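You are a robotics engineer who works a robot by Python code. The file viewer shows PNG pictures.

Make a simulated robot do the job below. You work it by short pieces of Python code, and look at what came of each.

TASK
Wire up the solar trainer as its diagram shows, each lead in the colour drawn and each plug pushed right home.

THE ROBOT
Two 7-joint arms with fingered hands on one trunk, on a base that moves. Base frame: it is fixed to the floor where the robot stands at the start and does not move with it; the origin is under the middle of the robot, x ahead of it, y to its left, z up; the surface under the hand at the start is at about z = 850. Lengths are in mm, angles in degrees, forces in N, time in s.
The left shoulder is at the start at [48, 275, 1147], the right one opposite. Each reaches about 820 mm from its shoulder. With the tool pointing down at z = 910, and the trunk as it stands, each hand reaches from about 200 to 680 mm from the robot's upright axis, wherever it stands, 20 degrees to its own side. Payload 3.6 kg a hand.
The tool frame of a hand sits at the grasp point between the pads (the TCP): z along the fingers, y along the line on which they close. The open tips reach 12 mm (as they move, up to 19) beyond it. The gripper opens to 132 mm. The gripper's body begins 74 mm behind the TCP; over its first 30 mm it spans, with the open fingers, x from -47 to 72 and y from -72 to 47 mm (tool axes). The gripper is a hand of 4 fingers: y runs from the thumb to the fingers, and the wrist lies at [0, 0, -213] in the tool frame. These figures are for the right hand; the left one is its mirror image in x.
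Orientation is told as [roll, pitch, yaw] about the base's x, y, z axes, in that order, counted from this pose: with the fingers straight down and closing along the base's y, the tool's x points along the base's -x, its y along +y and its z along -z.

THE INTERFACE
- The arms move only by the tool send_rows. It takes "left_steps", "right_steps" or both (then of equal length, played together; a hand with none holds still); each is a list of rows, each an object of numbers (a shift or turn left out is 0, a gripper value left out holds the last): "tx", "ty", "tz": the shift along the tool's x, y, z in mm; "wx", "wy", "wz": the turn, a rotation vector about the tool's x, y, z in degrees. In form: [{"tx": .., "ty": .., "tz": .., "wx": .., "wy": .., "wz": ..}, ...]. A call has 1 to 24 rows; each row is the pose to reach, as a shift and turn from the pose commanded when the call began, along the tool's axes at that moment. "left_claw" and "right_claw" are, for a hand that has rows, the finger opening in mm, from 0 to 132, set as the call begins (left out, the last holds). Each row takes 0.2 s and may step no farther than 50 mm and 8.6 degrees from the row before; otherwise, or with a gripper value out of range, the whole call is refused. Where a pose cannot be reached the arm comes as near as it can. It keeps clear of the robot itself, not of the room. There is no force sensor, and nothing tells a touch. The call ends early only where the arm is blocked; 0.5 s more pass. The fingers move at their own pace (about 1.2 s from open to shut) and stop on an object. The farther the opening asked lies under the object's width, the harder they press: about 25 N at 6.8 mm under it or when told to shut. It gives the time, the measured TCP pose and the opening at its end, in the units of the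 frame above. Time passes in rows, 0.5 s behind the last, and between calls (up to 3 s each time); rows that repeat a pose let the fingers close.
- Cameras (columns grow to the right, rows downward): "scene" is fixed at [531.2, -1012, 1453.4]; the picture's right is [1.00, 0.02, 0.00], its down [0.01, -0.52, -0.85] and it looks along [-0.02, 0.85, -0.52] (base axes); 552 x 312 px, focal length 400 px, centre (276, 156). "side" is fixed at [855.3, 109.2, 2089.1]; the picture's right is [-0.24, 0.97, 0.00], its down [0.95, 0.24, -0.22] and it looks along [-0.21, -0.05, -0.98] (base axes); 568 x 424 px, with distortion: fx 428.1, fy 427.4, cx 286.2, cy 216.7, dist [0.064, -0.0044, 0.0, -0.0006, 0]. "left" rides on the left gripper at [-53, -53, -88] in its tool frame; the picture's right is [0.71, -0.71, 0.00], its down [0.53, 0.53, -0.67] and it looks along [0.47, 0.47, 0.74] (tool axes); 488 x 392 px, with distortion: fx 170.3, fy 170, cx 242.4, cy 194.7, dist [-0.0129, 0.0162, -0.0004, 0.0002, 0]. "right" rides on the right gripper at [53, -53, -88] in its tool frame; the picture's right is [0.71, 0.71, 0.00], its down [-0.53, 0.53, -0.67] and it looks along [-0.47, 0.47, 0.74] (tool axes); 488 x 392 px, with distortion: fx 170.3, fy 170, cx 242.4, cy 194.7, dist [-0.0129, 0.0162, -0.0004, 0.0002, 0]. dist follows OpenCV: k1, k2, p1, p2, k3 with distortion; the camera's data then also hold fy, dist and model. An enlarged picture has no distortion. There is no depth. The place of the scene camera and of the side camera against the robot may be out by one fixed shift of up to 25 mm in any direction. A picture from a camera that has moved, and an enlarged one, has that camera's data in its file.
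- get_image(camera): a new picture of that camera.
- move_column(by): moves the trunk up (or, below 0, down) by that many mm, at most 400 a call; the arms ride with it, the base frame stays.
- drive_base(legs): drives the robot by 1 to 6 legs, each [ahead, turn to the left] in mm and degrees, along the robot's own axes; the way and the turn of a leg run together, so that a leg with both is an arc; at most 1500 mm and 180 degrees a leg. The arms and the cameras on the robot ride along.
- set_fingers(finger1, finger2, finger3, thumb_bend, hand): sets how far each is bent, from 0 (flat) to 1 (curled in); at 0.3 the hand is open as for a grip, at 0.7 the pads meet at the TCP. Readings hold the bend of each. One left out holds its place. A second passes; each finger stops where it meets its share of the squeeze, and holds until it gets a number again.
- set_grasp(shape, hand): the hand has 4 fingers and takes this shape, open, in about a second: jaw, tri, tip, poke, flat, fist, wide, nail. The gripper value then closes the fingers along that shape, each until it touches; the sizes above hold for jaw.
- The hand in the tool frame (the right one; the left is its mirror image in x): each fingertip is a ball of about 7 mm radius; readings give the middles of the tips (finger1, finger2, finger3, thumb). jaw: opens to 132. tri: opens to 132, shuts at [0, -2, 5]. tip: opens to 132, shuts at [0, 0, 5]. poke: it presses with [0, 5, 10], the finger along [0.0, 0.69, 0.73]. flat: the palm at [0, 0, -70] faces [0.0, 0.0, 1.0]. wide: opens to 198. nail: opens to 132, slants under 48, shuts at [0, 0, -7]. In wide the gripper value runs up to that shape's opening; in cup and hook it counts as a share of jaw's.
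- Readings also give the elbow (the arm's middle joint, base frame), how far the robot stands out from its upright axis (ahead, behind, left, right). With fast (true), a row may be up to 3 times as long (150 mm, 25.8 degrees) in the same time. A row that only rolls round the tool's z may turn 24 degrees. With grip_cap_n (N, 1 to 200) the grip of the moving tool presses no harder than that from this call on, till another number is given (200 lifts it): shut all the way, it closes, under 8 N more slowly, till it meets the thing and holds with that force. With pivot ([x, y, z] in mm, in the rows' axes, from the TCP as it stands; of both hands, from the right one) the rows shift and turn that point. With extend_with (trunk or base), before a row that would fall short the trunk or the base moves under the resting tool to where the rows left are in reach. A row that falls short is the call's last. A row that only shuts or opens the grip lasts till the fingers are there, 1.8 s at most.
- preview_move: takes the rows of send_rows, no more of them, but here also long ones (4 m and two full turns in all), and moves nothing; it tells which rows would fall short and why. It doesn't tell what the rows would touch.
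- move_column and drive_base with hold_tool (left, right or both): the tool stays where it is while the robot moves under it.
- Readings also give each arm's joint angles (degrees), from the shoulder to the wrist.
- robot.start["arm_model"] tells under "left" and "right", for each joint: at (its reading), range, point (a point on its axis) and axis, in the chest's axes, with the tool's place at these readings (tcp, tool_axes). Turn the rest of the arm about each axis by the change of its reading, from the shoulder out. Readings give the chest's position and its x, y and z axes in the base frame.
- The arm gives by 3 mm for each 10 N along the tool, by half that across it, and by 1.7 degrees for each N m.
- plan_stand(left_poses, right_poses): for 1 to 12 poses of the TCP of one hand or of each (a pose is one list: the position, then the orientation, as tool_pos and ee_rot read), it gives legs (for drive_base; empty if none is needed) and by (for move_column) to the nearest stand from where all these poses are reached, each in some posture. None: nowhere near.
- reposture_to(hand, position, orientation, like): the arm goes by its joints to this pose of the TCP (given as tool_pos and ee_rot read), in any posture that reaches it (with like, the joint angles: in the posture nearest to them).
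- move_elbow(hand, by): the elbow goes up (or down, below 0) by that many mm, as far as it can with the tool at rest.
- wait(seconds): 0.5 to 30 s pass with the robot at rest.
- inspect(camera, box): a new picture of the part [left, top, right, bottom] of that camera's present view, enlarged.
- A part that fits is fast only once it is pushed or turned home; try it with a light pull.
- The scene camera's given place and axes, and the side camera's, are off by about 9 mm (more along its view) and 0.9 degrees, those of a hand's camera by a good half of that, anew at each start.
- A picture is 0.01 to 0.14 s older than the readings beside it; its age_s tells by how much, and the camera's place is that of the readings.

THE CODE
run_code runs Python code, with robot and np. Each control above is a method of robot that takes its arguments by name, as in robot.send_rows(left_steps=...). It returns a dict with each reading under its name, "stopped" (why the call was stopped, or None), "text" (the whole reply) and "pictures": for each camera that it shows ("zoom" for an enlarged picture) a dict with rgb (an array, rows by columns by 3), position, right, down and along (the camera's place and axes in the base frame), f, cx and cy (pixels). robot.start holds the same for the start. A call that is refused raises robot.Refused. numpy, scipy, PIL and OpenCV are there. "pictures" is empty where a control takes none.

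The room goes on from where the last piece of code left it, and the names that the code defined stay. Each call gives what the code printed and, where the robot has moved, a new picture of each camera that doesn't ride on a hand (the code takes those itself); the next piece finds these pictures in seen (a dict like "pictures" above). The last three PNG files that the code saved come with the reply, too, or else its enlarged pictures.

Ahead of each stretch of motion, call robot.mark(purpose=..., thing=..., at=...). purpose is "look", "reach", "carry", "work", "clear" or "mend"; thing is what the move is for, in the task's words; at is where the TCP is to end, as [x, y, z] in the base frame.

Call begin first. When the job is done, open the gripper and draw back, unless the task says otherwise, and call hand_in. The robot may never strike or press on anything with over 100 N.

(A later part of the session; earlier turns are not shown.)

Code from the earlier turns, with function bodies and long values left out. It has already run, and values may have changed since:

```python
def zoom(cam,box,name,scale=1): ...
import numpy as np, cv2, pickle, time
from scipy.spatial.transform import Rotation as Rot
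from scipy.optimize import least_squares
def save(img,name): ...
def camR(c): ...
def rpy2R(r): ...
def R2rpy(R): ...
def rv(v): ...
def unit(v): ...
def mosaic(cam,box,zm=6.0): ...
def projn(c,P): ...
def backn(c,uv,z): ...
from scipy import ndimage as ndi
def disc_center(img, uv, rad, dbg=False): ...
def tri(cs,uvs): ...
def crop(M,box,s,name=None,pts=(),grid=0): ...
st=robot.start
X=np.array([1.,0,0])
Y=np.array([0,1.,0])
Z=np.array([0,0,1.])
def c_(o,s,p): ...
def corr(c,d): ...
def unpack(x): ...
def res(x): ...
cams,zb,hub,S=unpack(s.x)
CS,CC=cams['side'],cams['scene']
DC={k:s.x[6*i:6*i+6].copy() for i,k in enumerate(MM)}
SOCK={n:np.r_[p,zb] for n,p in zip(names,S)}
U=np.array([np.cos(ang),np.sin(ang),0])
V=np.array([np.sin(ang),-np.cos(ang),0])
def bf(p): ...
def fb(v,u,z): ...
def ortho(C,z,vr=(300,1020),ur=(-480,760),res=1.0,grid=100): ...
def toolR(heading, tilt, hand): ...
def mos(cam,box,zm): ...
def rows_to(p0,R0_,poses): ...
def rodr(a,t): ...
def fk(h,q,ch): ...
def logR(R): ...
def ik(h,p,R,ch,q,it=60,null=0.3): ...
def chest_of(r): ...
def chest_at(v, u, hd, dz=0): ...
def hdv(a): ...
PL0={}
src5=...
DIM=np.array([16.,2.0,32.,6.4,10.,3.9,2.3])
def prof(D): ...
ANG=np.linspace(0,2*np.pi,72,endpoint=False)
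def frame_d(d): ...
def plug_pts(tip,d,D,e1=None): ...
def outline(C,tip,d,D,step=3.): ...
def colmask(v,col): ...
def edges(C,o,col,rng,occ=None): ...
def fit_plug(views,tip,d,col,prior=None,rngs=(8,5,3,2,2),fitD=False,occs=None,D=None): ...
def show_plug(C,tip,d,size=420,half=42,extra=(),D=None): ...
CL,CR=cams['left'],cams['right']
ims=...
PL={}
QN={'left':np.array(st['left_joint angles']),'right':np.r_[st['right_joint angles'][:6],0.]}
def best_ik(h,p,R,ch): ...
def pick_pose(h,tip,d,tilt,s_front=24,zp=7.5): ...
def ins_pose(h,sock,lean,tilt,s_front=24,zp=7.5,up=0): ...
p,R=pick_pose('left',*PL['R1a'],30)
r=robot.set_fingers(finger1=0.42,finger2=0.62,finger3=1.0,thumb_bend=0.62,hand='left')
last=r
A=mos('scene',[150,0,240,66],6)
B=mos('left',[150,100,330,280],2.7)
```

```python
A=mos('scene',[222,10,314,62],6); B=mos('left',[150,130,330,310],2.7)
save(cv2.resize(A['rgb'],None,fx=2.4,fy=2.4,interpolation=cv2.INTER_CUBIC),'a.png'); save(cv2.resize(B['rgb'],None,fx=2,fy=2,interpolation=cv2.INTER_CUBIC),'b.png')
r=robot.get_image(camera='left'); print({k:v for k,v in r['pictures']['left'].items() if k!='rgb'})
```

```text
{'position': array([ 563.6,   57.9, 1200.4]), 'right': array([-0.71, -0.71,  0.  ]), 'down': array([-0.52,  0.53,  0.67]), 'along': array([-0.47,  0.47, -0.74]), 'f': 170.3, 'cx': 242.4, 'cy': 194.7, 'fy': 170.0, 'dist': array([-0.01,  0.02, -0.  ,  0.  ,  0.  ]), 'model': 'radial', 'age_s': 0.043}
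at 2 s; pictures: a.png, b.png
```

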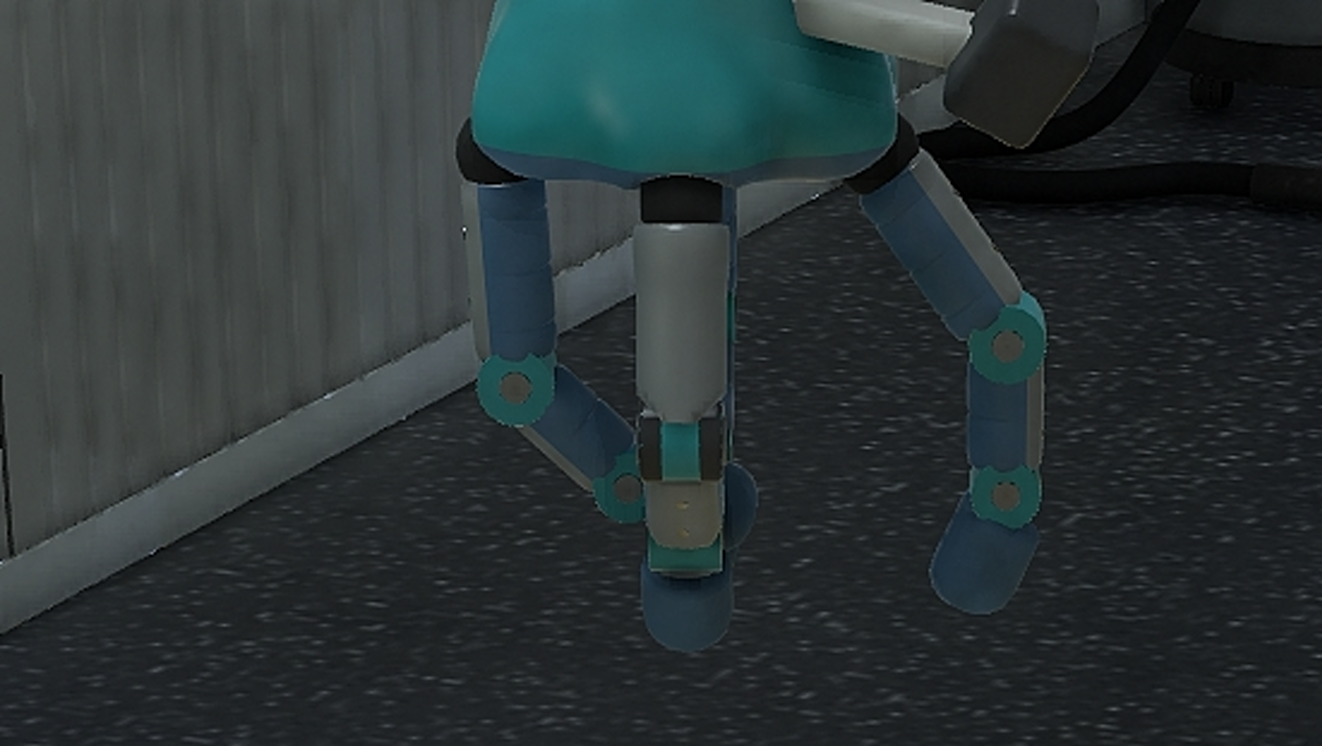

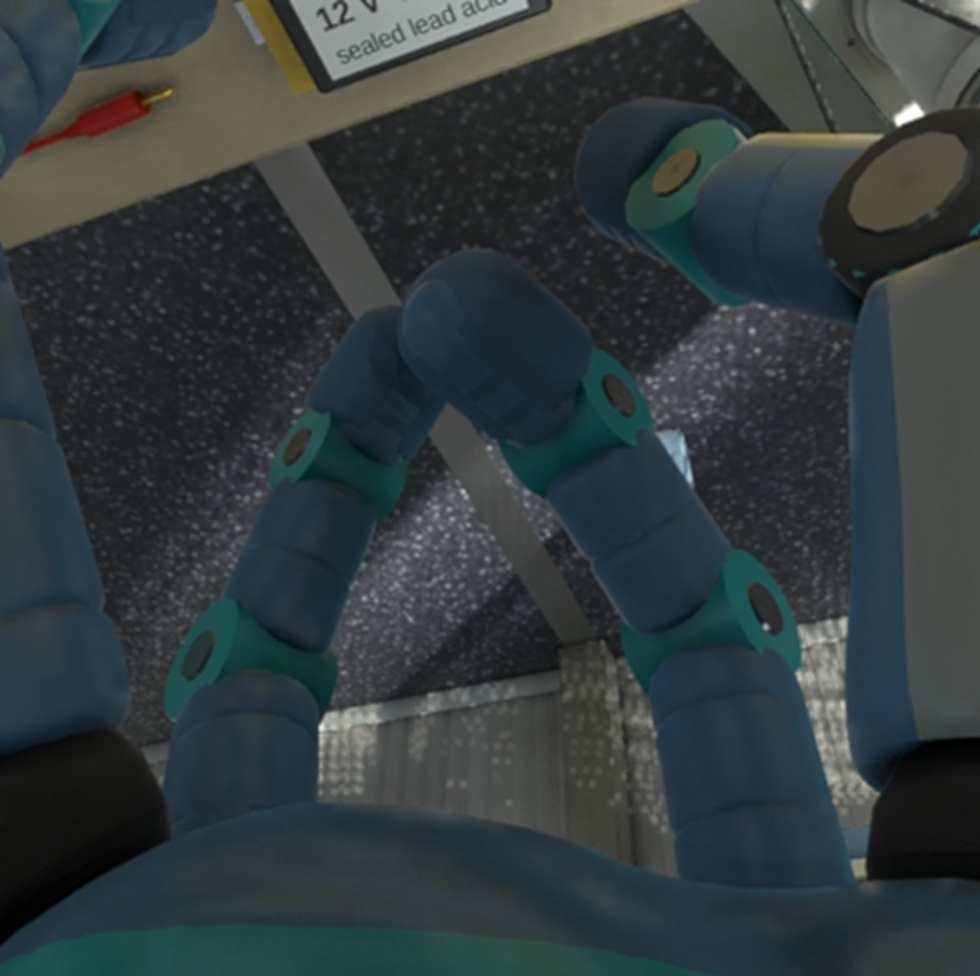

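```python
def pose_of(r,h): return np.array(r[h+'_tool_pos']),rpy2R(r[h+'_ee_rot'])
def ray(C,uv): return unit(camR(C)@np.array([(uv[0]-C['cx'])/C['f'],(uv[1]-C['cy'])/C['f'],1.]))
def on_plane(C,uv,p0,n):
    d=ray(C,uv); return C['position']+d*((p0-C['position'])@n)/(d@n)
p,R=pose_of(last,'left')
for nm,uv,w in [('f3 PIP',(515,387),7.7),('f3 DIP',(627,488),7.1),('f1 PIP',(1008,346),7.7),('f1 DIP',(1006,496),7.1),('f3 tipend',(757,500),0),('f3 base',(500,150),0),('f1 base',(877,150),0),('f1 tip low',(975,613),0),('f1 tip in',(930,570),0),('f1 out',(1038,535),0),('cam low',(1025,148),53),('cam right',(1098,20),53),('cam left',(945,100),53)]:
    P=on_plane(A,np.array(uv)/2.4,p-R[:,1]*w,R[:,1]); print(nm,R.T@(P-p))
for nm,uv,n,w in [('f3 DIP',(619,396),1,7.1),('f3 PIP',(765,608),1,7.7),('th DIP',(677,172),0,7.1),('f2 DIP',(297,446),0,7.1),('f2 PIP',(198,655),0,7.7)]:
    P=on_plane(B,np.array(uv)/2,p-R[:,n]*w,R[:,n]); print('handcam',nm,R.T@(P-p))
```

```text
f3 PIP [ 33.35  -7.7  -33.08]
f3 DIP [ 12.42  -7.1  -13.71]
f1 PIP [-60.12  -7.7  -40.94]
f1 DIP [-60.24  -7.1  -12.32]
f3 tipend [-12.33   0.    -9.37]
f3 base [ 35.45   0.   -75.07]
f1 base [-35.14  -0.   -75.14]
f1 tip low [-54.73   0.    12.66]
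f1 tip in [-45.87  -0.     4.21]
f1 out [-66.7    0.    -2.69]
cam low [-61.68 -53.   -87.89]
cam right [ -74.09  -53.   -109.8 ]
cam left [-47.35 -53.   -96.15]
handcam f3 DIP [ 12.11  -7.1  -12.44]
handcam f3 PIP [ 34.32  -7.7  -30.81]
handcam th DIP [ -7.1  -30.48 -12.71]
handcam f2 DIP [-7.1  30.52 -8.77]
handcam f2 PIP [ -7.7   41.14 -34.27]
at 2 s; pictures: none, as the robot has not moved
```

```python
r=robot.wait(seconds=0.5); last=r
print({k:r[k] for k in r if k.startswith('left')})
B=mos('left',[150,130,330,310],2.7); save(cv2.resize(B['rgb'],None,fx=1.5,fy=1.5,interpolation=cv2.INTER_CUBIC),'b.png')
```

```text
{'left_tool_pos': [510.8, 111.0, 1112.5], 'left_ee_rot': [-0.1, 0.0, 0.0], 'left_opening': 41.7, 'left_shape': 'fingers', 'left_bend': [0.42, 0.61, 0.94, 0.62], 'left_fingertips': [[-53.0, 0.3, 5.2], [0.5, 21.3, 6.9], [-18.3, -0.6, -28.4], [0.2, -20.5, 5.3]], 'left_joint angles': [103.9, 37.6, -65.3, 71.1, -77.7, 106.4, -31.5], 'left_elbow': [344.0, 328.2, 1242.6]}
at 3 s; pictures: scene, side, b.png
```

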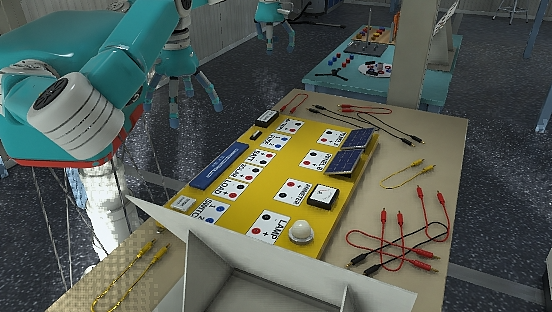

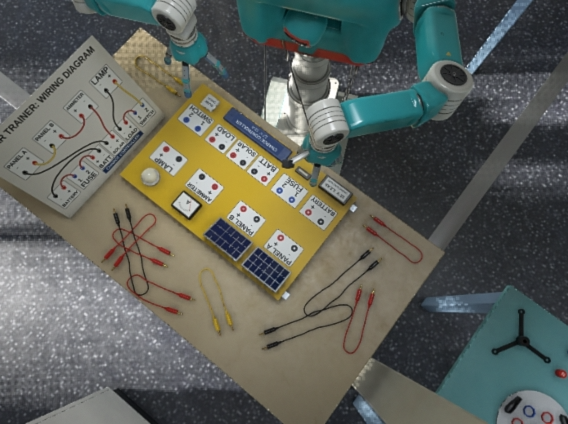

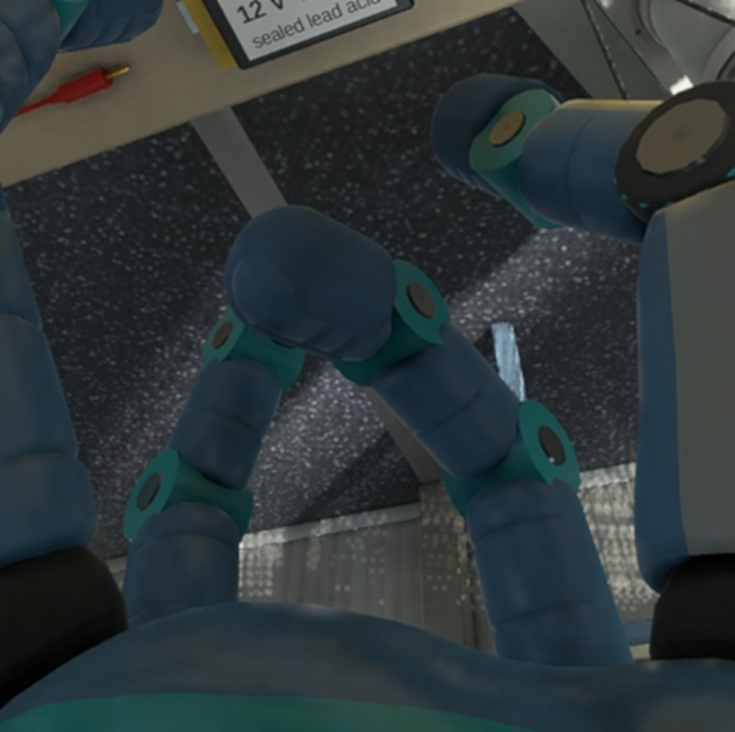

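```python
ZP=5.5
def pick_pose(h,tip,d,tilt,s_front=24,lift=1.3):
    R=toolR([d[0],d[1],0],tilt,h); c=tip-d*(16+s_front)+Z*lift; return c-R[:,2]*ZP,R
def ins_pose(h,sock,lean,tilt,s_front=24,up=0):
    R=toolR(hdv(lean),-tilt,h); c=SOCK[sock]+Z*(s_front+up); return c-R[:,2]*ZP,R
def fmt(r): return f'{int(r[2]):3d}' if r[1]<1 else f'x{int(r[1]):<2d}'
for stand in [(170,130,0,0),(170,180,0,0),(170,180,0,60),(150,130,-15,0),(150,180,-15,0),(150,180,-15,60),(150,230,-15,60),(130,200,-30,60)]:
    ch=chest_at(*stand); print('STAND',stand)
    print('  '+' | '.join(k+' '+' '.join(fmt(best_ik('left',*pick_pose('left',*PL[k],t),ch)) for t in (30,45)) for k in ('R1a','R1b','R2a','R2b','K1a','K1b','K2a','K2b','Y2a','Y2b')))
    print('  '+' | '.join(k+' '+' '.join(fmt(best_ik('left',*ins_pose('left',k,l,38),ch)) for l in (0,90,-90,180)) for k in ('BY-','F1','BATT+','SOL-','PA-','PB-')))
```

```text
STAND (170, 130, 0, 0)
  R1a   0  27 | R1b   7  22 | R2a  24   6 | R2b  22   4 | K1a  27  21 | K1b  26  19 | K2a  67  67 | K2b  53  51 | Y2a x15 x14 | Y2b x51 x52
  BY-  27  13  16 x87 | F1  28   8  29 x26 | BATT+  30  11  26   8 | SOL-  30  19  11  24 | PA-  20  35  25   4 | PB-  21  32  23  14
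STAND (170, 180, 0, 0)
  R1a   4  17 | R1b   7  13 | R2a  26  12 | R2b  26  11 | K1a  29  23 | K1b  29  20 | K2a  67  62 | K2b  59  66 | Y2a x30 x33 | Y2b x67 x65
  BY-  30   9  22 x74 | F1  31   8  28   0 | BATT+  29  15  17  17 | SOL-  26  26   0  18 | PA-  21  32  25   6 | PB-  20  34  21  21
STAND (170, 180, 0, 60)
  R1a   9  25 | R1b  12  21 | R2a  31  12 | R2b  30  11 | K1a  32  25 | K1b  31  23 | K2a  64  63 | K2b  51  56 | Y2a x46 x51 | Y2b x80 x82
  BY-  29  14  27 x28 | F1  31  13  28   5 | BATT+  32  20  13  21 | SOL-  22  31 x8   13 | PA-  23  37  26   9 | PB-  21  38  21  26
STAND (150, 130, -15, 0)
  R1a  13  24 | R1b   9  21 | R2a  28  14 | R2b  28  13 | K1a  27  22 | K1b  33  22 | K2a  59  54 | K2b  63  53 | Y2a  37  34 | Y2b  18  22
  BY-  25   5   5 x120 | F1  29   0  20 x83 | BATT+  34   0  28   0 | SOL-  34   8  24  16 | PA-  21  25  22 x25 | PB-  25  20  24   3
STAND (150, 180, -15, 0)
  R1a   7  15 | R1b   3  12 | R2a  31  18 | R2b  30  16 | K1a  24  24 | K1b  28  22 | K2a  55  50 | K2b  66  59 | Y2a  36  33 | Y2b x13 x15
  BY-  26   3  11 x127 | F1  33   0  28 x35 | BATT+  37   4  26  10 | SOL-  35  15  19  27 | PA-  25  22  23 x17 | PB-  25  22  23  10
STAND (150, 180, -15, 60)
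  R1a  11  23 | R1b   7  19 | R2a  36  20 | R2b  35  19 | K1a  29  28 | K1b  34  27 | K2a  61  53 | K2b  69  65 | Y2a  28  21 | Y2b x29 x34
  BY-  30   7  16 x73 | F1  38   4  28   0 | BATT+  38  10  26  15 | SOL-  32  20  15  23 | PA-  25  27  25   1 | PB-  27  26  24  15
STAND (150, 230, -15, 60)
  R1a   8  15 | R1b   3  11 | R2a  38  24 | R2b  38  23 | K1a  27  32 | K1b  31  28 | K2a  59  39 | K2b  62  59 | Y2a x10 x18 | Y2b x44 x55
  BY-  33   4  21 x74 | F1  39   6  28   6 | BATT+  35  15  21  25 | SOL-  30  27   2  18 | PA-  29  25  25   5 | PB-  27  29  22  23
STAND (130, 200, -30, 60)
  R1a  10  21 | R1b   7  19 | R2a  46  29 | R2b  44  28 | K1a  22  34 | K1b  27  37 | K2a  51  40 | K2b  56  48 | Y2a  40  33 | Y2b  36  31
  BY-  21   3   8 x92 | F1  27 x5   24 x75 | BATT+  39   2  27  10 | SOL-  36  11  23  26 | PA-  33  19  23 x30 | PB-  34  17  24   7
at 3 s; pictures: none, as the robot has not moved
```

```python
p,R=pick_pose('left',*PL['R2a'],45)
robot.mark(purpose='reach',thing='red lead',at=[float(a) for a in p])
r=robot.drive_base(legs=[[90,48],[110,-87]]); last=r
print(r['text'])
b=r['robot x, y, heading']; print(bf(np.array([b[0],b[1],0])),b[2]+24.135)
```

```text
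clock: 9.3
left_tool_pos: [665.8, -153.6, 1113.8]
left_ee_rot: [0.0, 0.1, -38.4]
left_opening: 41.7
left_shape: fingers
left_bend: [0.42, 0.61, 1.0, 0.62]
left_fingertips: [[-53.0, 0.3, 5.2], [0.5, 21.3, 6.9], [-16.8, -0.5, -38.9], [0.2, -20.5, 5.3]]
left_joint angles: [104.0, 37.4, -65.3, 71.0, -77.7, 106.4, -31.3]
left_elbow: [670.8, 121.4, 1238.4]
right_tool_pos: [313.8, -326.3, 1099.6]
right_ee_rot: [0.0, 0.1, -38.3]
right_opening: 131.9
right_shape: jaw
right_bend: [0.3, 0.3, 0.3, 0.3]
right_fingertips: [[72.5, -0.3, 5.3], [-0.2, 72.4, 5.0], [-72.6, 0.4, 5.0], [-0.5, -73.4, 4.4]]
right_joint angles: [84.5, 68.9, -42.4, 122.4, -64.7, 110.3, 168.4]
right_elbow: [96.0, -476.6, 1202.3]
trunk travel left (down, up): [-400.0, 276.0]
robot x, y, heading: [196.2, 79.9, -38.2]
stands out: [589.0, 260.0, 399.0, 569.0]
chest position: [205.0, 69.9, 1123.4]
chest axes: [[0.7843, -0.6191, -0.0393], [0.6196, 0.7849, 0.0002], [0.0307, -0.0245, 0.9992]]
[146.38 153.14   0.  ] -14.065000000000001
at 9 s; pictures: scene, side
```

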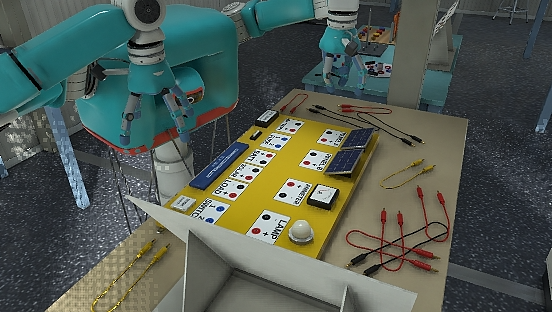

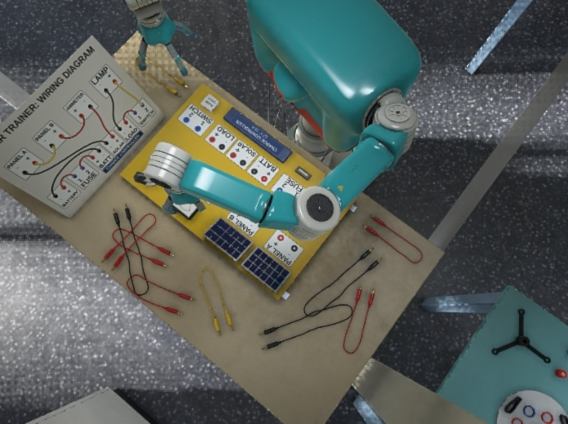

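```python
src6=r'''
RD=9.5
def sock_edges(C,rng,skip=()):
    img=C.get('_f')
    if img is None: img=C['_f']=cv2.GaussianBlur(C['rgb'].astype(np.float32),(0,0),0.7)
    hh,ww=img.shape[:2]; out=[]; a=np.linspace(0,2*np.pi,48,endpoint=False); ring=np.stack([np.cos(a),np.sin(a),0*a],1); tan=np.stack([-np.sin(a),np.cos(a),0*a],1)
    g=img[...,1]
    for n,Sx in SOCK.items():
        if n in skip or (Sx-C['position'])@camR(C)[:,2]<25: continue
        P=Sx+ring*RD; uv=projn(C,P); t=projn(C,P+tan*.1)-uv; nn=np.stack([t[:,1],-t[:,0]],1); nn/=np.linalg.norm(nn,axis=1)[:,None]
        c=projn(C,Sx); nn*=np.sign(((uv-c)*nn).sum(1))[:,None]
        minor=np.abs(((uv-c)*nn).sum(1)).min()
        if minor<5: continue
        rr=min(rng,minor*.55); ts=np.arange(-rr-4,rr+4.01,.25)
        ins=(uv[:,0]>rr+6)&(uv[:,0]<ww-rr-6)&(uv[:,1]>rr+6)&(uv[:,1]<hh-rr-6)
        if ins.sum()<10: continue
        Xs=uv[:,:1]-.5+nn[:,:1]*ts; Ys=uv[:,1:]-.5+nn[:,1:]*ts
        Vv=np.stack([ndi.map_coordinates(img[...,c_],[Ys,Xs],order=1,mode='nearest') for c_ in range(3)],-1)
        G=np.zeros(Xs.shape); G[:,3:-3]=Vv[:,6:,1]-Vv[:,:-6,1]; G[:,:16]=0; G[:,-16:]=0
        k=np.clip(G.argmax(1),12,len(ts)-13); ii=np.arange(len(uv))
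        o=Vv[ii,k+12]; i_=Vv[ii,k-12]
        good=ins&(G[ii,k]>12)&(o.min(1)>70)&(o.max(1)-o.min(1)<.22*o.max(1))&(i_[:,1]<.68*o[:,1])
        a_,b_,c_=G[ii,k-1],G[ii,k],G[ii,k+1]; off=np.clip(.5*(a_-c_)/np.minimum(a_-2*b_+c_,-1e-6),-1,1)*.25
        tg=uv+nn*(ts[k]+off)[:,None]
        if good.sum()>=12: out.append((n,ring[good],tg[good],nn[good]))
    return out
def pnp(Cs,sig=(2.,.4),rngs=(14,8,4,2.5),skip=()):
    # Cs: pictures that share one camera pose; gives the correction (shift, turn) in camera axes
    x=np.zeros(6); info=None
    for rng in rngs:
        E=[]
        for C in Cs:
            C.setdefault('_f',cv2.GaussianBlur(C['rgb'].astype(np.float32),(0,0),0.7))
            E+=[(C,)+e for e in sock_edges(corr(C,x),rng*C['f']/700 if rng>4 else rng,skip)]
        if not E: return x,{},None,[]
        def f(x,parts=False):
            r=[((projn(corr(C,x),SOCK[n]+ring*RD)-tg)*nn).sum(1) for C,n,ring,tg,nn in E]
            if parts: return r
            e=np.concatenate(r); s_=max(.6,rng/4)
            return np.r_[np.sign(e)*np.sqrt(np.log1p((e/s_)**2))*s_/1.2,x[:3]/sig[0],x[3:]/sig[1]]
        s=least_squares(f,x,max_nfev=30); x=s.x
    info={e[1]:(len(r),round(float(np.median(np.abs(r))),2)) for e,r in zip(E,f(x,True))}
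    return x,info,np.linalg.inv(s.jac.T@s.jac),E
def hv(h,box,zm):
    m=mosaic(h,box,zm); return corr(m,DC[h])
'''
exec(src6); open('lib5.py','w').write(src6)
B=hv('left',[100,20,400,290],3); x,info,cov,E=pnp([B]); print(x,info,np.sqrt(np.diag(cov)))
B2=hv('right',[100,60,400,300],3); x2,info,cov,E=pnp([B2]); print(x2,info,np.sqrt(np.diag(cov)))
def marks(C,pts,s=1):
    im=cv2.resize(C['rgb'],None,fx=s,fy=s,interpolation=cv2.INTER_AREA if s<1 else cv2.INTER_CUBIC)
    for P in pts:
        if (P-C['position'])@camR(C)[:,2]>10:
            u=projn(C,P)*s; cv2.drawMarker(im,(int(u[0]),int(u[1])),(0,255,0),cv2.MARKER_CROSS,8,1)
    return im
save(marks(B,SOCK.values()),'a.png')
```

```text
[-0.08 -0.45 -0.67 -0.06  0.06 -0.08] {'LOAD+': (37, 0.1), 'LOAD-': (48, 0.05), 'SOL+': (48, 0.09), 'SOL-': (48, 0.07), 'BATT-': (48, 0.08), 'F1': (48, 0.11), 'BY+': (48, 0.2), 'AM-': (48, 0.18), 'AM+': (48, 0.13), 'PB+': (48, 0.05), 'PB-': (48, 0.08), 'PA+': (48, 0.16)} [0.56 0.65 0.23 0.08 0.07 0.06]
[-0.97 -0.89  0.3  -0.04  0.11 -0.01] {'SW2': (48, 0.17), 'SW1': (48, 0.07), 'LOAD+': (48, 0.03), 'LOAD-': (48, 0.08), 'SOL+': (48, 0.06), 'SOL-': (48, 0.06), 'BATT-': (24, 0.1), 'LAMP+': (48, 0.09), 'LAMP-': (48, 0.09), 'AM-': (48, 0.07), 'AM+': (48, 0.08), 'PB+': (48, 0.08), 'PB-': (15, 0.24)} [0.57 0.65 0.4  0.09 0.08 0.05]
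at 9 s; pictures: a.png
```

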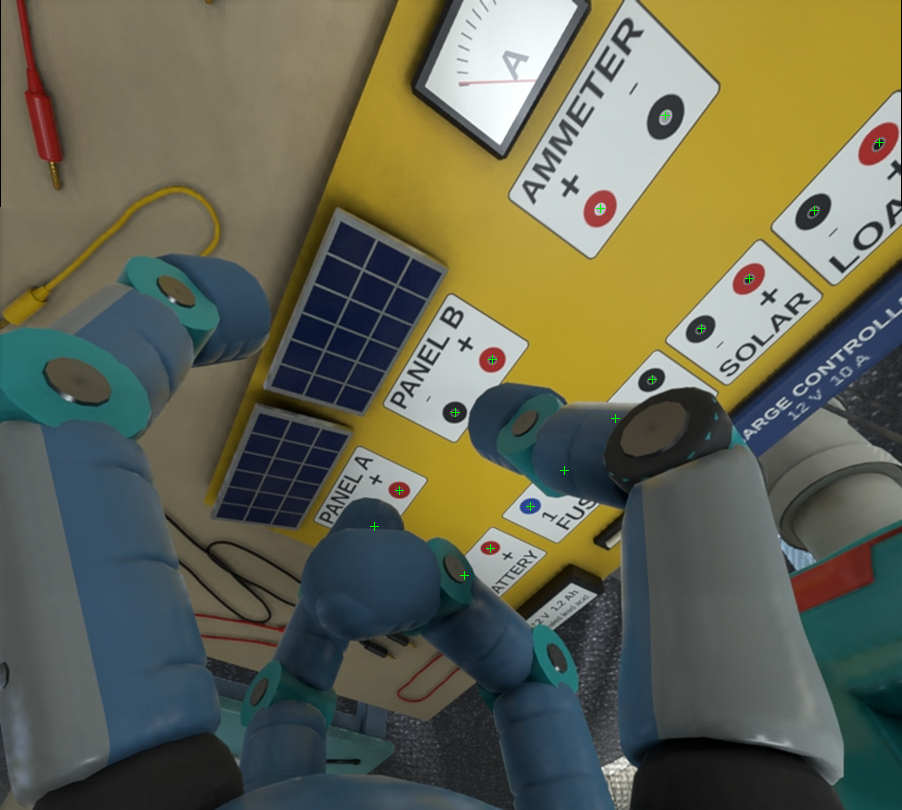

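```python
src7=r'''
# hand state: pinch point (3), heading of finger 1 (deg, left of away), slant (deg, + = fingers point along the heading), roll
def s2pose(h,s):
    R=toolR(hdv(s[3]),s[4],h)
    if len(s)>5: R=rv(hdv(s[3])*s[5])@R
    return np.array(s[:3])-R[:,2]*ZP,R
def pose2s(h,p,R,near=0.):
    y=R[:,1] if h=='right' else -R[:,1]      # points to the right of the heading
    hd=unit(np.cross(Z,y)); a=np.degrees(np.arctan2(hd@U,hd@V)); a+=360*np.round((near-a)/360)
    roll=-np.degrees(np.arcsin(y[2])); R2=rv(-hd*roll)@R
    t=np.degrees(np.arctan2(R2[:,2]@hd,-R2[2,2]))
    return np.r_[p+R[:,2]*ZP,a,t,roll]
def path(h,wps,vmax=42.,wmax=8.,blend=1.0,ease=True):
    W=np.array([np.r_[w,0][:6] for w in wps],float); D=[W[0]]
    def cost(a,b):
        pa,Ra=s2pose(h,a);pb,Rb=s2pose(h,b); return max(np.linalg.norm(pa-pb)/vmax,np.degrees(np.linalg.norm(logR(Ra.T@Rb)))/wmax)
    for a,b in zip(W[:-1],W[1:]):
        c=sum(cost(a+(b-a)*i/8,a+(b-a)*(i+1)/8) for i in range(8)); n=max(2,int(c*20))
        D+=[a+(b-a)*(i+1)/n for i in range(n)]
    D=np.array(D)
    if len(W)>2 and blend>0:
        m=min(len(D)-1,int(blend*20*3)); E=np.vstack([2*D[0]-D[m:0:-1],D,2*D[-1]-D[-2:-m-2:-1]])
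        D=ndi.gaussian_filter1d(E,blend*20*.7,axis=0,truncate=4)[m:m+len(D)]; D[0]=W[0]; D[-1]=W[-1]
    L=np.r_[0,np.cumsum([cost(a,b)+1e-9 for a,b in zip(D[:-1],D[1:])])]; T=L[-1]
    n=max(1,int(np.ceil(T)))
    while True:
        v=np.minimum(1,np.minimum(np.arange(n)+1,np.arange(n)[::-1]+.8)/2.) if ease else np.ones(n)
        if v.sum()>=T: break
        n+=1
    ts=np.cumsum(v)/v.sum()*T
    return [np.array([np.interp(t,L,D[:,j]) for j in range(6)]) for t in ts]
def sim(h,S,q=None,ch=None):
    q=np.array(last[h+'_joint angles']) if q is None else q; ch=chest_of(last) if ch is None else ch; out=[]
    for s in S:
        q,e,m,pts=ik(h,*s2pose(h,s),ch,q,it=16,null=.15); out.append((q,e,m,pts))
    return out
def rows_for(h,S): return rows_to(*s2pose(h,CMD[h]),[s2pose(h,s) for s in S])
def preview(h,S):
    k=int(np.ceil(len(S)/24)); S2=S[::-1][::k][::-1]
    return robot.preview_move(**{h+'_steps':rows_for(h,S2)})['text'].split('\n')[0]
def run(h,S,quiet=False,**kw):
    global last
    n=int(np.ceil(len(S)/24)); k=int(np.ceil(len(S)/n))
    for i in range(0,len(S),k):
        part=S[i:i+k]; r=robot.send_rows(**{h+'_steps':rows_for(h,part)},**kw); last=r
        CMD[h]=np.array(part[-1],float); m=pose2s(h,*pose_of(r,h),CMD[h][3]); e=m-CMD[h]
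        bad=r['stopped'] or np.linalg.norm(e[:3])>8 or 'short' in r['text']
        if bad or not quiet: print('t',r['clock'],'at',bf(m[:3]),m[3:],'err',bf(e[:3]),e[3:],'q',r[h+'_joint angles'])
        if bad: print('STOP',r['stopped'],r['text'][:500]); raise RuntimeError('move fell short')
    return r
def go(h,wps,vmax=42.,wmax=8.,blend=1.0,quiet=False,**kw):
    S=path(h,[CMD[h]]+list(wps),vmax,wmax,blend); pv=preview(h,S)
    if 'every row is in reach' not in pv: print(pv); raise RuntimeError('out of reach, nothing moved')
    return run(h,S,quiet,**kw)
def W_(v,u,z,a,t,r=0): return np.r_[fb(v,u,z),a,t,r]
def mark(purpose,thing,h,s): robot.mark(purpose=purpose,thing=thing,at=[round(float(a),1) for a in s2pose(h,s)[0]])
def fingers(h,**kw):
    global last
    last=robot.set_fingers(hand=h,**kw); print('t',last['clock'],'bend',last[h+'_bend'],'tips',last[h+'_fingertips'],'open',last[h+'_opening']); return last
def pick_state(tip,d,tilt,near=0,s_front=24,lift=1.3):
    a=np.degrees(np.arctan2(d@U,d@V)); a+=360*np.round((near-a)/360)
    return np.r_[tip-d*(16+s_front)+Z*lift,a,tilt,0]
'''
exec(src7); open('lib6.py','w').write(src7)
CMD={h:pose2s(h,*pose_of(last,h),0 if h=='left' else 166) for h in ('left','right')}
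for h in CMD:
    CMD[h][4:]=0; print(h,bf(CMD[h][:3]),CMD[h][3:], np.abs(s2pose(h,CMD[h])[1]-pose_of(last,h)[1]).max())
# mounts as given
for h,C,r_ in (('left',robot.start['pictures']['left'],st),('right',robot.start['pictures']['right'],st),('left',robot.get_image(camera='left')['pictures']['left'],last),('right',robot.get_image(camera='right')['pictures']['right'],last)):
    p,R=pose_of(r_,h); print(h,R.T@(C['position']-p),np.round(R.T@camR(C),4).ravel().tolist())
g=pick_state(*PL['R2a'],45,near=200); print(bf(g[:3]),g[3:])
hov=g+[0,0,30,0,0,0]
S=path('left',[CMD['left'],np.r_[g[:2],960,g[3]-25,35,0],hov]); print(len(S),preview('left',S))
for s,(q,e,m,pts) in list(zip(S,sim('left',S)))[::3]: print(bf(s[:3]).round(),s[3:].round(),q.round(),round(e,1),'elbow',bf(pts[3]).round(),'wrist',bf(pts[5]).round())
print('pillar',[bf(backn(CC,np.array(p)*2.,820)).round() for p in ((921,305),(1013,328))],[bf(backn(CS,np.array(p)*2.,820)).round() for p in ((1096,1004),(1042,1085))])
```

```text
left [ 670.39  132.07 1108.3 ] [-14.26   0.     0.  ] 0.001745328365898309
right [ 419.78 -169.46 1094.1 ] [165.84   0.     0.  ] 0.001745328365898309
left [-54.   -52.25 -88.01] [0.707, 0.5253, 0.4734, -0.7072, 0.5243, 0.4743, 0.0009, -0.6701, 0.7422]
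right [ 52.35 -53.46 -87.32] [0.7055, -0.5276, -0.4731, 0.7087, 0.5231, 0.4734, -0.0023, -0.6693, 0.743]
left [-54.63 -51.9  -87.9 ] [0.7063, 0.5271, 0.4726, -0.7079, 0.525, 0.4725, 0.0009, -0.6683, 0.7439]
right [ 51.53 -53.7  -88.21] [0.7064, -0.5266, -0.4729, 0.7078, 0.525, 0.4726, -0.0006, -0.6686, 0.7436]
[587.14 604.72 827.26] [200.99  45.     0.  ]
29 left hand would fall short: row 13, 14, 15 (row 13: joint 6, 7 at its end (1 is at the shoulder); short by 10.0 mm and 75.0 degrees; another posture of the arm reaches the last pose; with extend_with the robot looks for a place from which the rows are in reach)
[ 669.  142. 1105.] [-10.   1.   0.] [108.  41. -74.  75. -72. 100. -28.] 0.0 elbow [ 556.  403. 1261.] wrist [ 666.  142. 1324.]
[ 658.  200. 1087.] [13.  5.  0.] [114.  54. -88.  92. -67.  89.  -3.] 0.0 elbow [ 534.  465. 1295.] wrist [ 640.  195. 1305.]
[ 648.  258. 1069.] [36.  9.  0.] [118.  62. -96. 104. -70.  86.  21.] 0.0 elbow [ 514.  506. 1307.] wrist [ 620.  237. 1284.]
[ 638.  316. 1051.] [60. 14.  0.] [ 119.   68. -102.  110.  -72.   88.   43.] 0.0 elbow [ 501.  535. 1307.] wrist [ 612.  272. 1263.]
[ 628.  374. 1032.] [83. 18.  0.] [ 118.   73. -106.  113.  -73.   92.   62.] 0.0 elbow [ 491.  560. 1298.] wrist [ 620.  307. 1240.]
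[ 618.  432. 1014.] [107.  22.   0.] [ 115.   78. -110.  111.  -72.   96.   78.] 0.0 elbow [ 481.  584. 1284.] wrist [ 641.  353. 1216.]
[607. 490. 996.] [130.  27.   0.] [ 111.   83. -112.  106.  -70.   99.   90.] 0.0 elbow [ 469.  610. 1266.] wrist [ 670.  415. 1191.]
[597. 548. 978.] [153.  31.   0.] [ 104.   88. -113.   96.  -67.  102.   98.] 0.0 elbow [ 454.  633. 1247.] wrist [ 697.  498. 1165.]
[588. 600. 951.] [177.  36.   0.] [  95.   91. -112.   83.  -60.  103.  103.] 0.0 elbow [ 447.  647. 1224.] wrist [ 715.  593. 1129.]
[587. 605. 869.] [198.  44.   0.] [  76.   82. -110.   65.  -46.  100.  107.] 0.0 elbow [ 478.  635. 1167.] wrist [ 731.  652. 1027.]
pillar [array([693., 753., 820.]), array([808., 733., 820.])] [array([696., 732., 820.]), array([785., 734., 820.])]
at 9 s; pictures: scene, side
```

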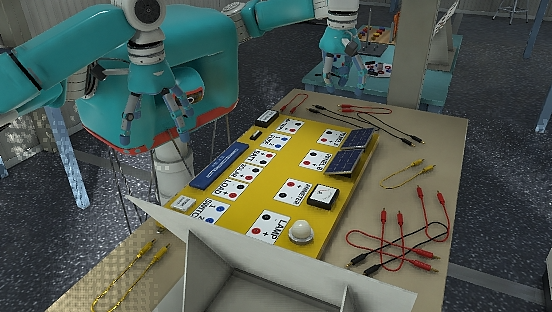

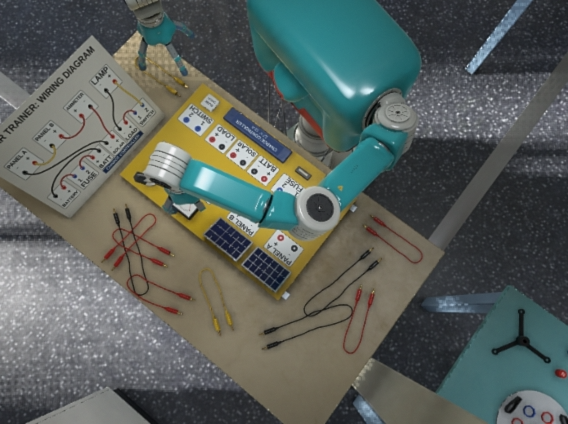

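```python
def rows_to(p0,R0_,poses):
    out=[]; prev=np.zeros(3)
    for p,R in poses:
        t=R0_.T@(np.asarray(p)-p0); w=np.degrees(Rot.from_matrix(R0_.T@R).as_rotvec()); n=np.linalg.norm(w)
        if n>1e-6:
            alt=w*(1-360/n)
            if np.linalg.norm(alt-prev)<np.linalg.norm(w-prev): w=alt
        prev=w
        out.append(dict(tx=float(t[0]),ty=float(t[1]),tz=float(t[2]),wx=float(w[0]),wy=float(w[1]),wz=float(w[2])))
    return out
pv=preview('left',S); print(pv)
if 'every row' in pv:
    mark('reach','red lead','left',g)
    fingers('left',finger1=.5,finger2=.64,thumb_bend=.637)
    run('left',S)
    B=hv('left',[150,70,330,250],4); save(B['rgb'],'a.png')
```

```text
every row is in reach
t 10.5 bend [0.5, 0.64, 1.0, 0.62] tips [[-40.3, 0.1, 4.3], [-0.6, 17.2, 5.5], [-16.8, -0.5, -38.9], [0.0, -19.2, 5.1]] open 29.7
t 13.9 at [ 621.13  412.22 1018.77] [99.14 21.    0.28] err [ 0.19 -0.61 -1.44] [0.39 0.21 0.28] q [97.3, 77.4, -83.3, 112.3, -77.8, 106.0, 76.5]
t 17.3 at [585.29 604.78 855.81] [201.39  45.    -0.14] err [-1.85  0.06 -1.45] [ 0.4   0.   -0.14] q [67.1, 81.7, -98.1, 62.5, -48.9, 102.2, 110.4]
at 17 s; pictures: scene, side, a.png
```

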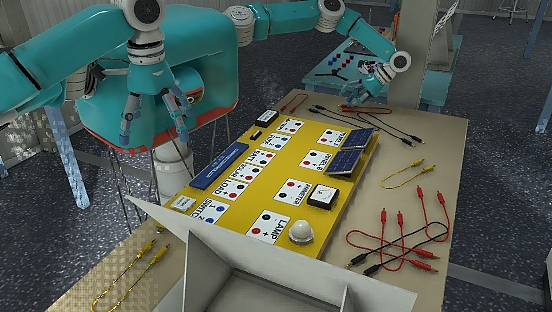

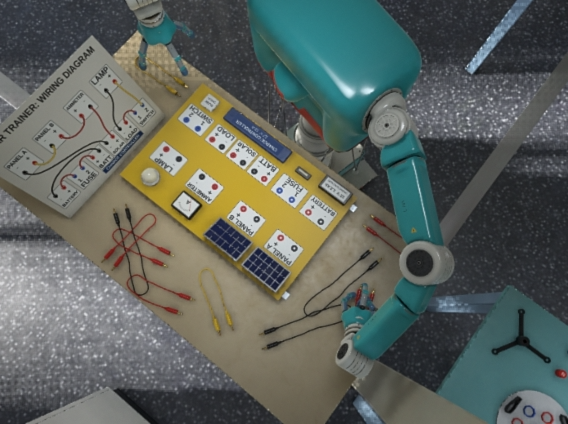

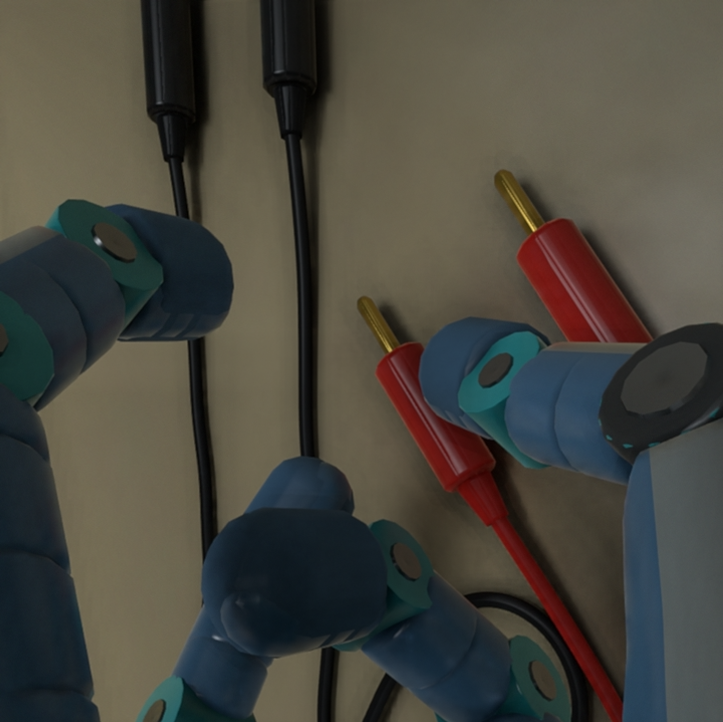

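```python
src8=r'''
FD={'left':[-X,Y,X,-Y],'right':[X,Y,-X,-Y]}
def finger_chain(tipt,fd):
    r,z=tipt@fd,tipt[2]
    def ch(x):
        a=np.radians([x[0],x[0]-x[1],x[0]-1.63*x[1]]); L=np.array([42.8,28.5,18.5])
        return np.array([35,-75.])+np.vstack([[0,0],np.cumsum(np.stack([L*np.sin(a),L*np.cos(a)],1),0)])
    s=least_squares(lambda x:ch(x)[-1]-[r,z],[15,50],bounds=([-60,0],[80,120])); c=ch(s.x)
    return c[:,:1]*fd+c[:,1:]*Z
def hand_caps(h,tips=None):
    tips=np.array(last[h+'_fingertips']) if tips is None else tips; caps=[]
    for t,fd in zip(tips,FD[h]):
        c=finger_chain(t,fd); caps+=[(c[0],c[1],9.5),(c[1],c[2],8.5),(c[2],c[3],8.3)]
    return caps
MOUNT={'right':(np.array([53.,-53,-88]),np.array([[.7071,-.5255,-.4731],[.7071,.5255,.4731],[0,-.669,.7433]])),
       'left':(np.array([-53.,-53,-88]),np.array([[.7071,.5255,.4731],[-.7071,.5255,.4731],[0,-.669,.7433]]))}
def orth(R):
    u,s,vt=np.linalg.svd(R); return u@vt
HE={h:(MOUNT[h][0]+orth(MOUNT[h][1])@DC[h][:3],orth(MOUNT[h][1])@rv(DC[h][3:])) for h in MOUNT}
def tool_from_cam(h,C):
    R=camR(C)@HE[h][1].T; return C['position']-R@HE[h][0],R
def occ_mask(C,h,pose=None,grow=1.2,caps=None):
    p,R=tool_from_cam(h,C) if pose is None else pose; m=np.zeros(C['rgb'].shape[:2],np.uint8)
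    sph=np.array([unit(v) for v in np.random.RandomState(0).randn(150,3)])
    for a,b,r in (hand_caps(h) if caps is None else caps):
        P=p+np.vstack([a+sph*(r+grow),b+sph*(r+grow)])@R.T; P=P[(P-C['position'])@camR(C)[:,2]>3]
        if len(P)>3: cv2.fillConvexPoly(m,cv2.convexHull(np.clip(projn(C,P),-2e4,2e4).astype(np.int32)),1)
    return m
'''
exec(src8); open('lib7.py','w').write(src8)
m=occ_mask(B,'left')
tip,d=PL['R2a']
t1,d1,q=fit_plug([B],tip,d,'R',prior=lambda t,d:[(t[2]-d[2]*32-826)/3,d[2]/.02],occs=[m],rngs=(10,6,4,3,2)); print(bf(t1-tip),bf(d1),q)
t2,d2,q=fit_plug([B],*PL['R2b'],'R',prior=lambda t,d:[(t[2]-d[2]*32-826)/3,d[2]/.02],occs=[m],rngs=(10,6,4,3,2)); print(bf(t2-PL['R2b'][0]),bf(d2),q)
p,R=tool_from_cam('left',B); print('cam-derived',bf(pose2s('left',p,R,200)[:3]),pose2s('left',p,R,200)[3:])
im=B['rgb'].copy(); cs,_=cv2.findContours(m,cv2.RETR_LIST,cv2.CHAIN_APPROX_NONE); cv2.drawContours(im,cs,-1,(255,0,255),1)
save(np.hstack([im,show_plug(B,t1,d1,size=im.shape[0])]),'a.png')
A=mos('scene',[335,62,427,114],6); save(marks(A,[pose_of(last,'left')[0]+pose_of(last,'left')[1]@np.array(t) for t in last['left_fingertips']],2),'b.png')
```

```text
[ 1.   -1.2  -0.19] [-0.84 -0.54 -0.  ] [(0.14, 0.15, 0.0)]
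[ 0.29 -0.78 -0.27] [-0.87 -0.48 -0.  ] [(0.12, 0.23, 0.0)]
cam-derived [583.79 606.   856.43] [201.17  45.02  -0.21]
at 17 s; pictures: a.png, b.png
```

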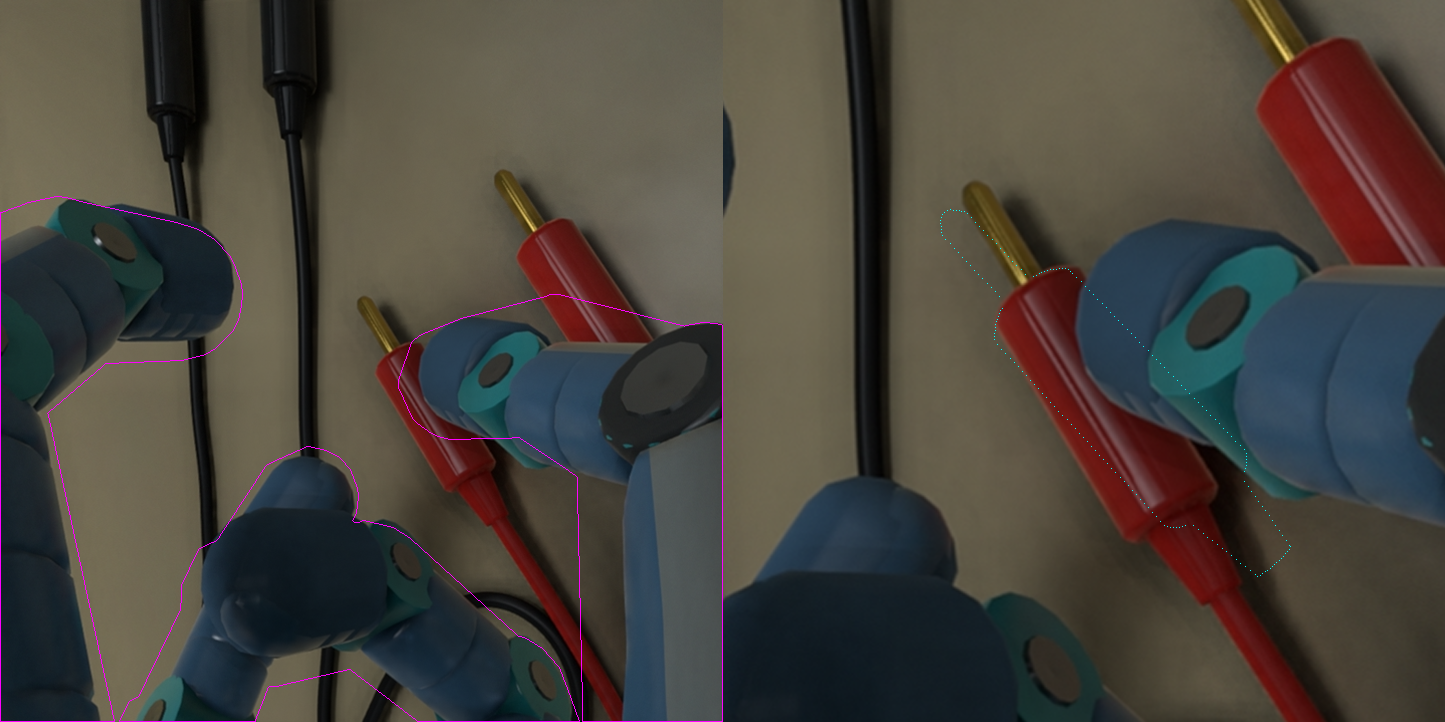

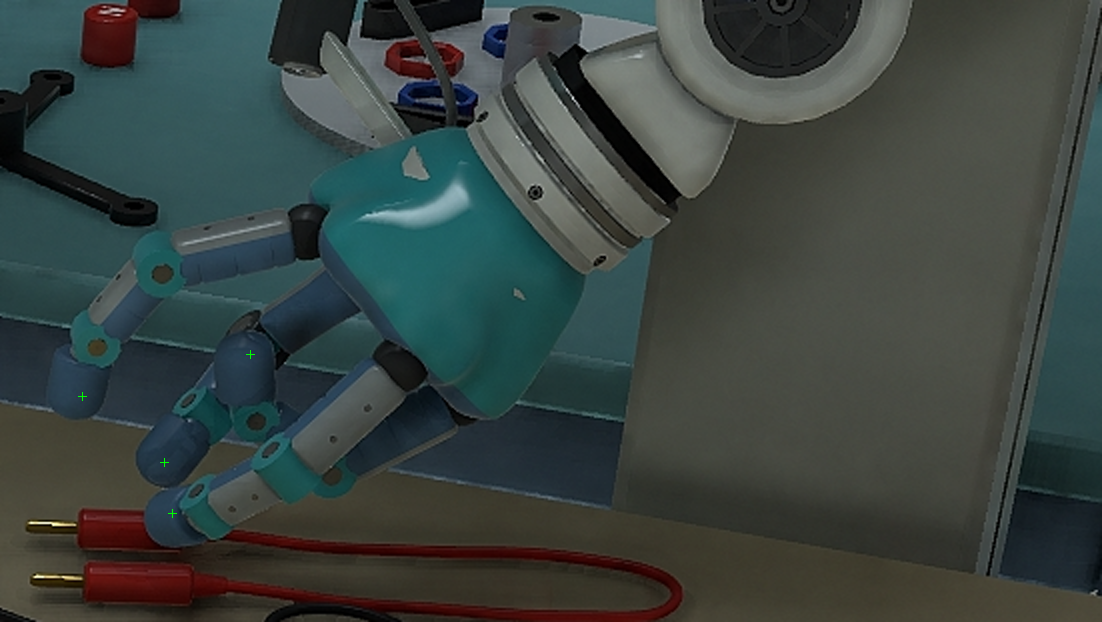

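```python
src9=r'''
def hand_caps(h,tips=None,which=(0,1,2,3)):
    tips=np.array(last[h+'_fingertips']) if tips is None else tips; caps=[]
    for i in which:
        c=finger_chain(tips[i],FD[h][i]); caps+=[(c[0],c[1],8.5),(c[1],c[2],7.5),(c[2],c[3],7.5)]
    return caps
def occ2(C,h):
    caps=hand_caps(h,which=(0,2,3)); big=occ_mask(C,h,grow=2.5,caps=caps); small=occ_mask(C,h,grow=-2.0,caps=caps)
    im=cv2.GaussianBlur(C['rgb'].astype(np.float32),(0,0),1.); blue=(im[...,2]>im[...,0]*1.25+4)
    m=((big>0)&blue)|(small>0)
    return cv2.dilate(m.astype(np.uint8),np.ones((7,7),np.uint8))
def coarse(C,tip,d,col,occ=None,rad=5.,rots=(0,)):
    img=cv2.GaussianBlur(C['rgb'].astype(np.float32),(0,0),1.); R=camR(C); hh,ww=img.shape[:2]
    mb=colmask(img,col).astype(np.float32); mp=(colmask(img,'pin')&(img[...,0]>1.6*img[...,2])).astype(np.float32)
    vis=np.ones((hh,ww),np.float32) if occ is None else (occ==0).astype(np.float32)
    dep=(tip-d*26-C['position'])@R[:,2]; sc=C['f']/dep; n=int(rad*sc); best=None; k=max(2,int(sc*.9))
    for ro in rots:
        dd=rv(R[:,2]*ro)@d; tt=tip-d*26+dd*26; parts=plug_pts(tt,dd,DIM); uvs=[projn(C,P) for P in parts]; al=np.vstack(uvs)
        lo=np.floor(al.min(0)).astype(int)-k-2; hi=np.ceil(al.max(0)).astype(int)+k+2; T=[np.zeros((hi[1]-lo[1],hi[0]-lo[0]),np.uint8) for _ in range(2)]
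        for i,u in enumerate(uvs): cv2.fillConvexPoly(T[int(i>0)],cv2.convexHull((u-lo-.5).round().astype(np.int32)),1)
        T[0][T[1]>0]=0; alls=T[0]|T[1]; ker=np.ones((2*k+1,2*k+1),np.uint8); ring=cv2.dilate(alls,ker)-alls
        def sub(a):
            p=np.pad(a,2000) if False else a
            M=np.array([[1,0,-(lo[0]-n)],[0,1,-(lo[1]-n)]],np.float32); return cv2.warpAffine(a,M,(hi[0]-lo[0]+2*n,hi[1]-lo[1]+2*n))
        cc=lambda a,t:cv2.matchTemplate(sub(a),t.astype(np.float32),cv2.TM_CCORR)
        Sx=cc((2*mb-1)*vis,T[1])+cc((2*mp-1)*vis,T[0])-cc(np.maximum(mb,mp)*vis,ring)
        j,i=np.unravel_index(Sx.argmax(),Sx.shape)
        if best is None or Sx.max()>best[0]: best=(Sx.max(),tt+(R[:,0]*(i-n)+R[:,1]*(j-n))/sc,dd)
    return best[1],best[2]
def hv(h,box,zm):
    m=mosaic(h,box,zm); p,R=pose_of(last,h); Rc=R@HE[h][1]
    m['position']=p+R@HE[h][0]; m['right'],m['down'],m['along']=Rc.T; return m
def slide(C,tip,d,n,off,at=32):
    # along the line of sight onto the plane n.p=off
    c=tip-d*at; r=c-C['position']; return tip+r*((off-n@c)/(n@r))
'''
exec(src9); open('lib8.py','w').write(src9)
B=hv('left',[150,70,330,250],4); m=occ2(B,'left'); ims=[]
for k in ('R2a','R2b'):
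    t0,d0=coarse(B,*PL[k],'R',m); t0=slide(B,t0,d0,Z,826)
    t1,d1,q=fit_plug([B],t0,d0,'R',prior=lambda t,d:[(t[2]-d[2]*32-826)/3,d[2]/.02],occs=[m],rngs=(4,3,2,2)); print(bf(t0-PL[k][0]),bf(t1-PL[k][0]),bf(d1),bf(PL[k][1]),q)
    ims.append(show_plug(B,t1,d1,size=500))
    if k=='R2a': keep=(t1,d1)
save(np.hstack(ims),'a.png')
```

```text
[0.3  2.13 0.05] [-0.08  1.09 -1.8 ] [-0.93 -0.36  0.01] [-0.93 -0.36 -0.  ] [(0.96, 0.62, 0.49)]
[0.49 1.31 0.39] [1.33 1.77 1.97] [-0.94 -0.34  0.  ] [-0.94 -0.34 -0.  ] [(0.82, 0.61, 0.0)]
at 17 s; pictures: a.png
```

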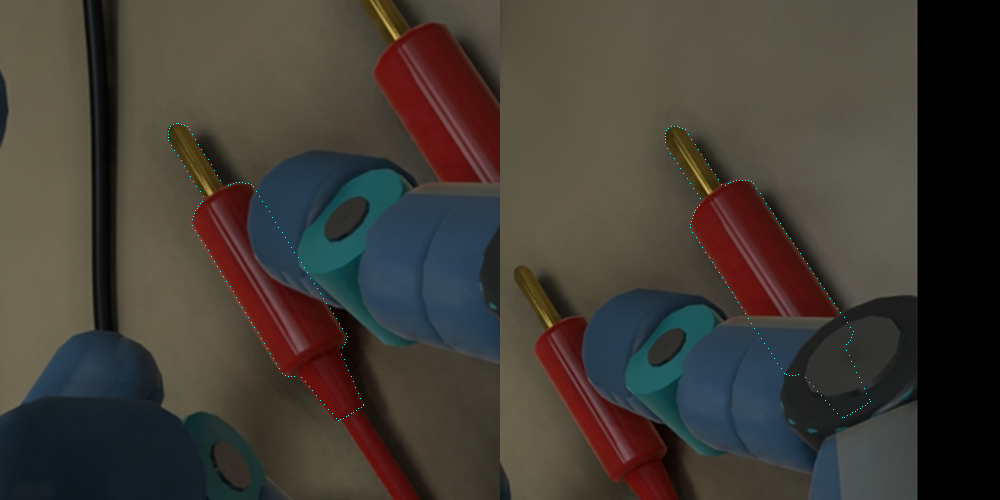

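```python
def meas(h): return pose2s(h,*pose_of(last,h),CMD[h][3])
g=pick_state(PL['R2a'][0]+U*1.5,PL['R2a'][1],45,near=200)
tgt=CMD['left'].copy(); tgt[:3]+=g[:3]-meas('left')[:3]; tgt[2]-=0.3
go('left',[tgt],vmax=16)
print(last['left_fingertips'])
fingers('left',finger2=.69,thumb_bend=.69)
B=hv('left',[190,110,290,230],4); A=mos('scene',[335,75,427,127],6)
save(cv2.resize(B['rgb'],None,fx=1.5,fy=1.5,interpolation=cv2.INTER_CUBIC),'a.png'); save(marks(A,[],2),'b.png'); print(bf(meas('left')[:3]))
```

```text
t 18.4 at [589.16 606.64 827.82] [201.19  45.1   -0.14] err [ 0.18  0.49 -0.6 ] [ 0.2   0.1  -0.14] q [64.0, 78.1, -98.2, 58.0, -48.7, 100.5, 107.9]
[[-40.3, 0.1, 4.3], [-0.6, 17.2, 5.5], [-16.8, -0.5, -38.9], [0.0, -19.2, 5.1]]
t 19.6 bend [0.5, 0.66, 1.0, 0.66] tips [[-40.3, 0.1, 4.3], [0.1, 12.4, 6.7], [-16.8, -0.5, -38.9], [0.2, -10.3, 3.5]] open 26.7
[587.84 605.7  828.51]
at 20 s; pictures: scene, side, a.png, b.png
```

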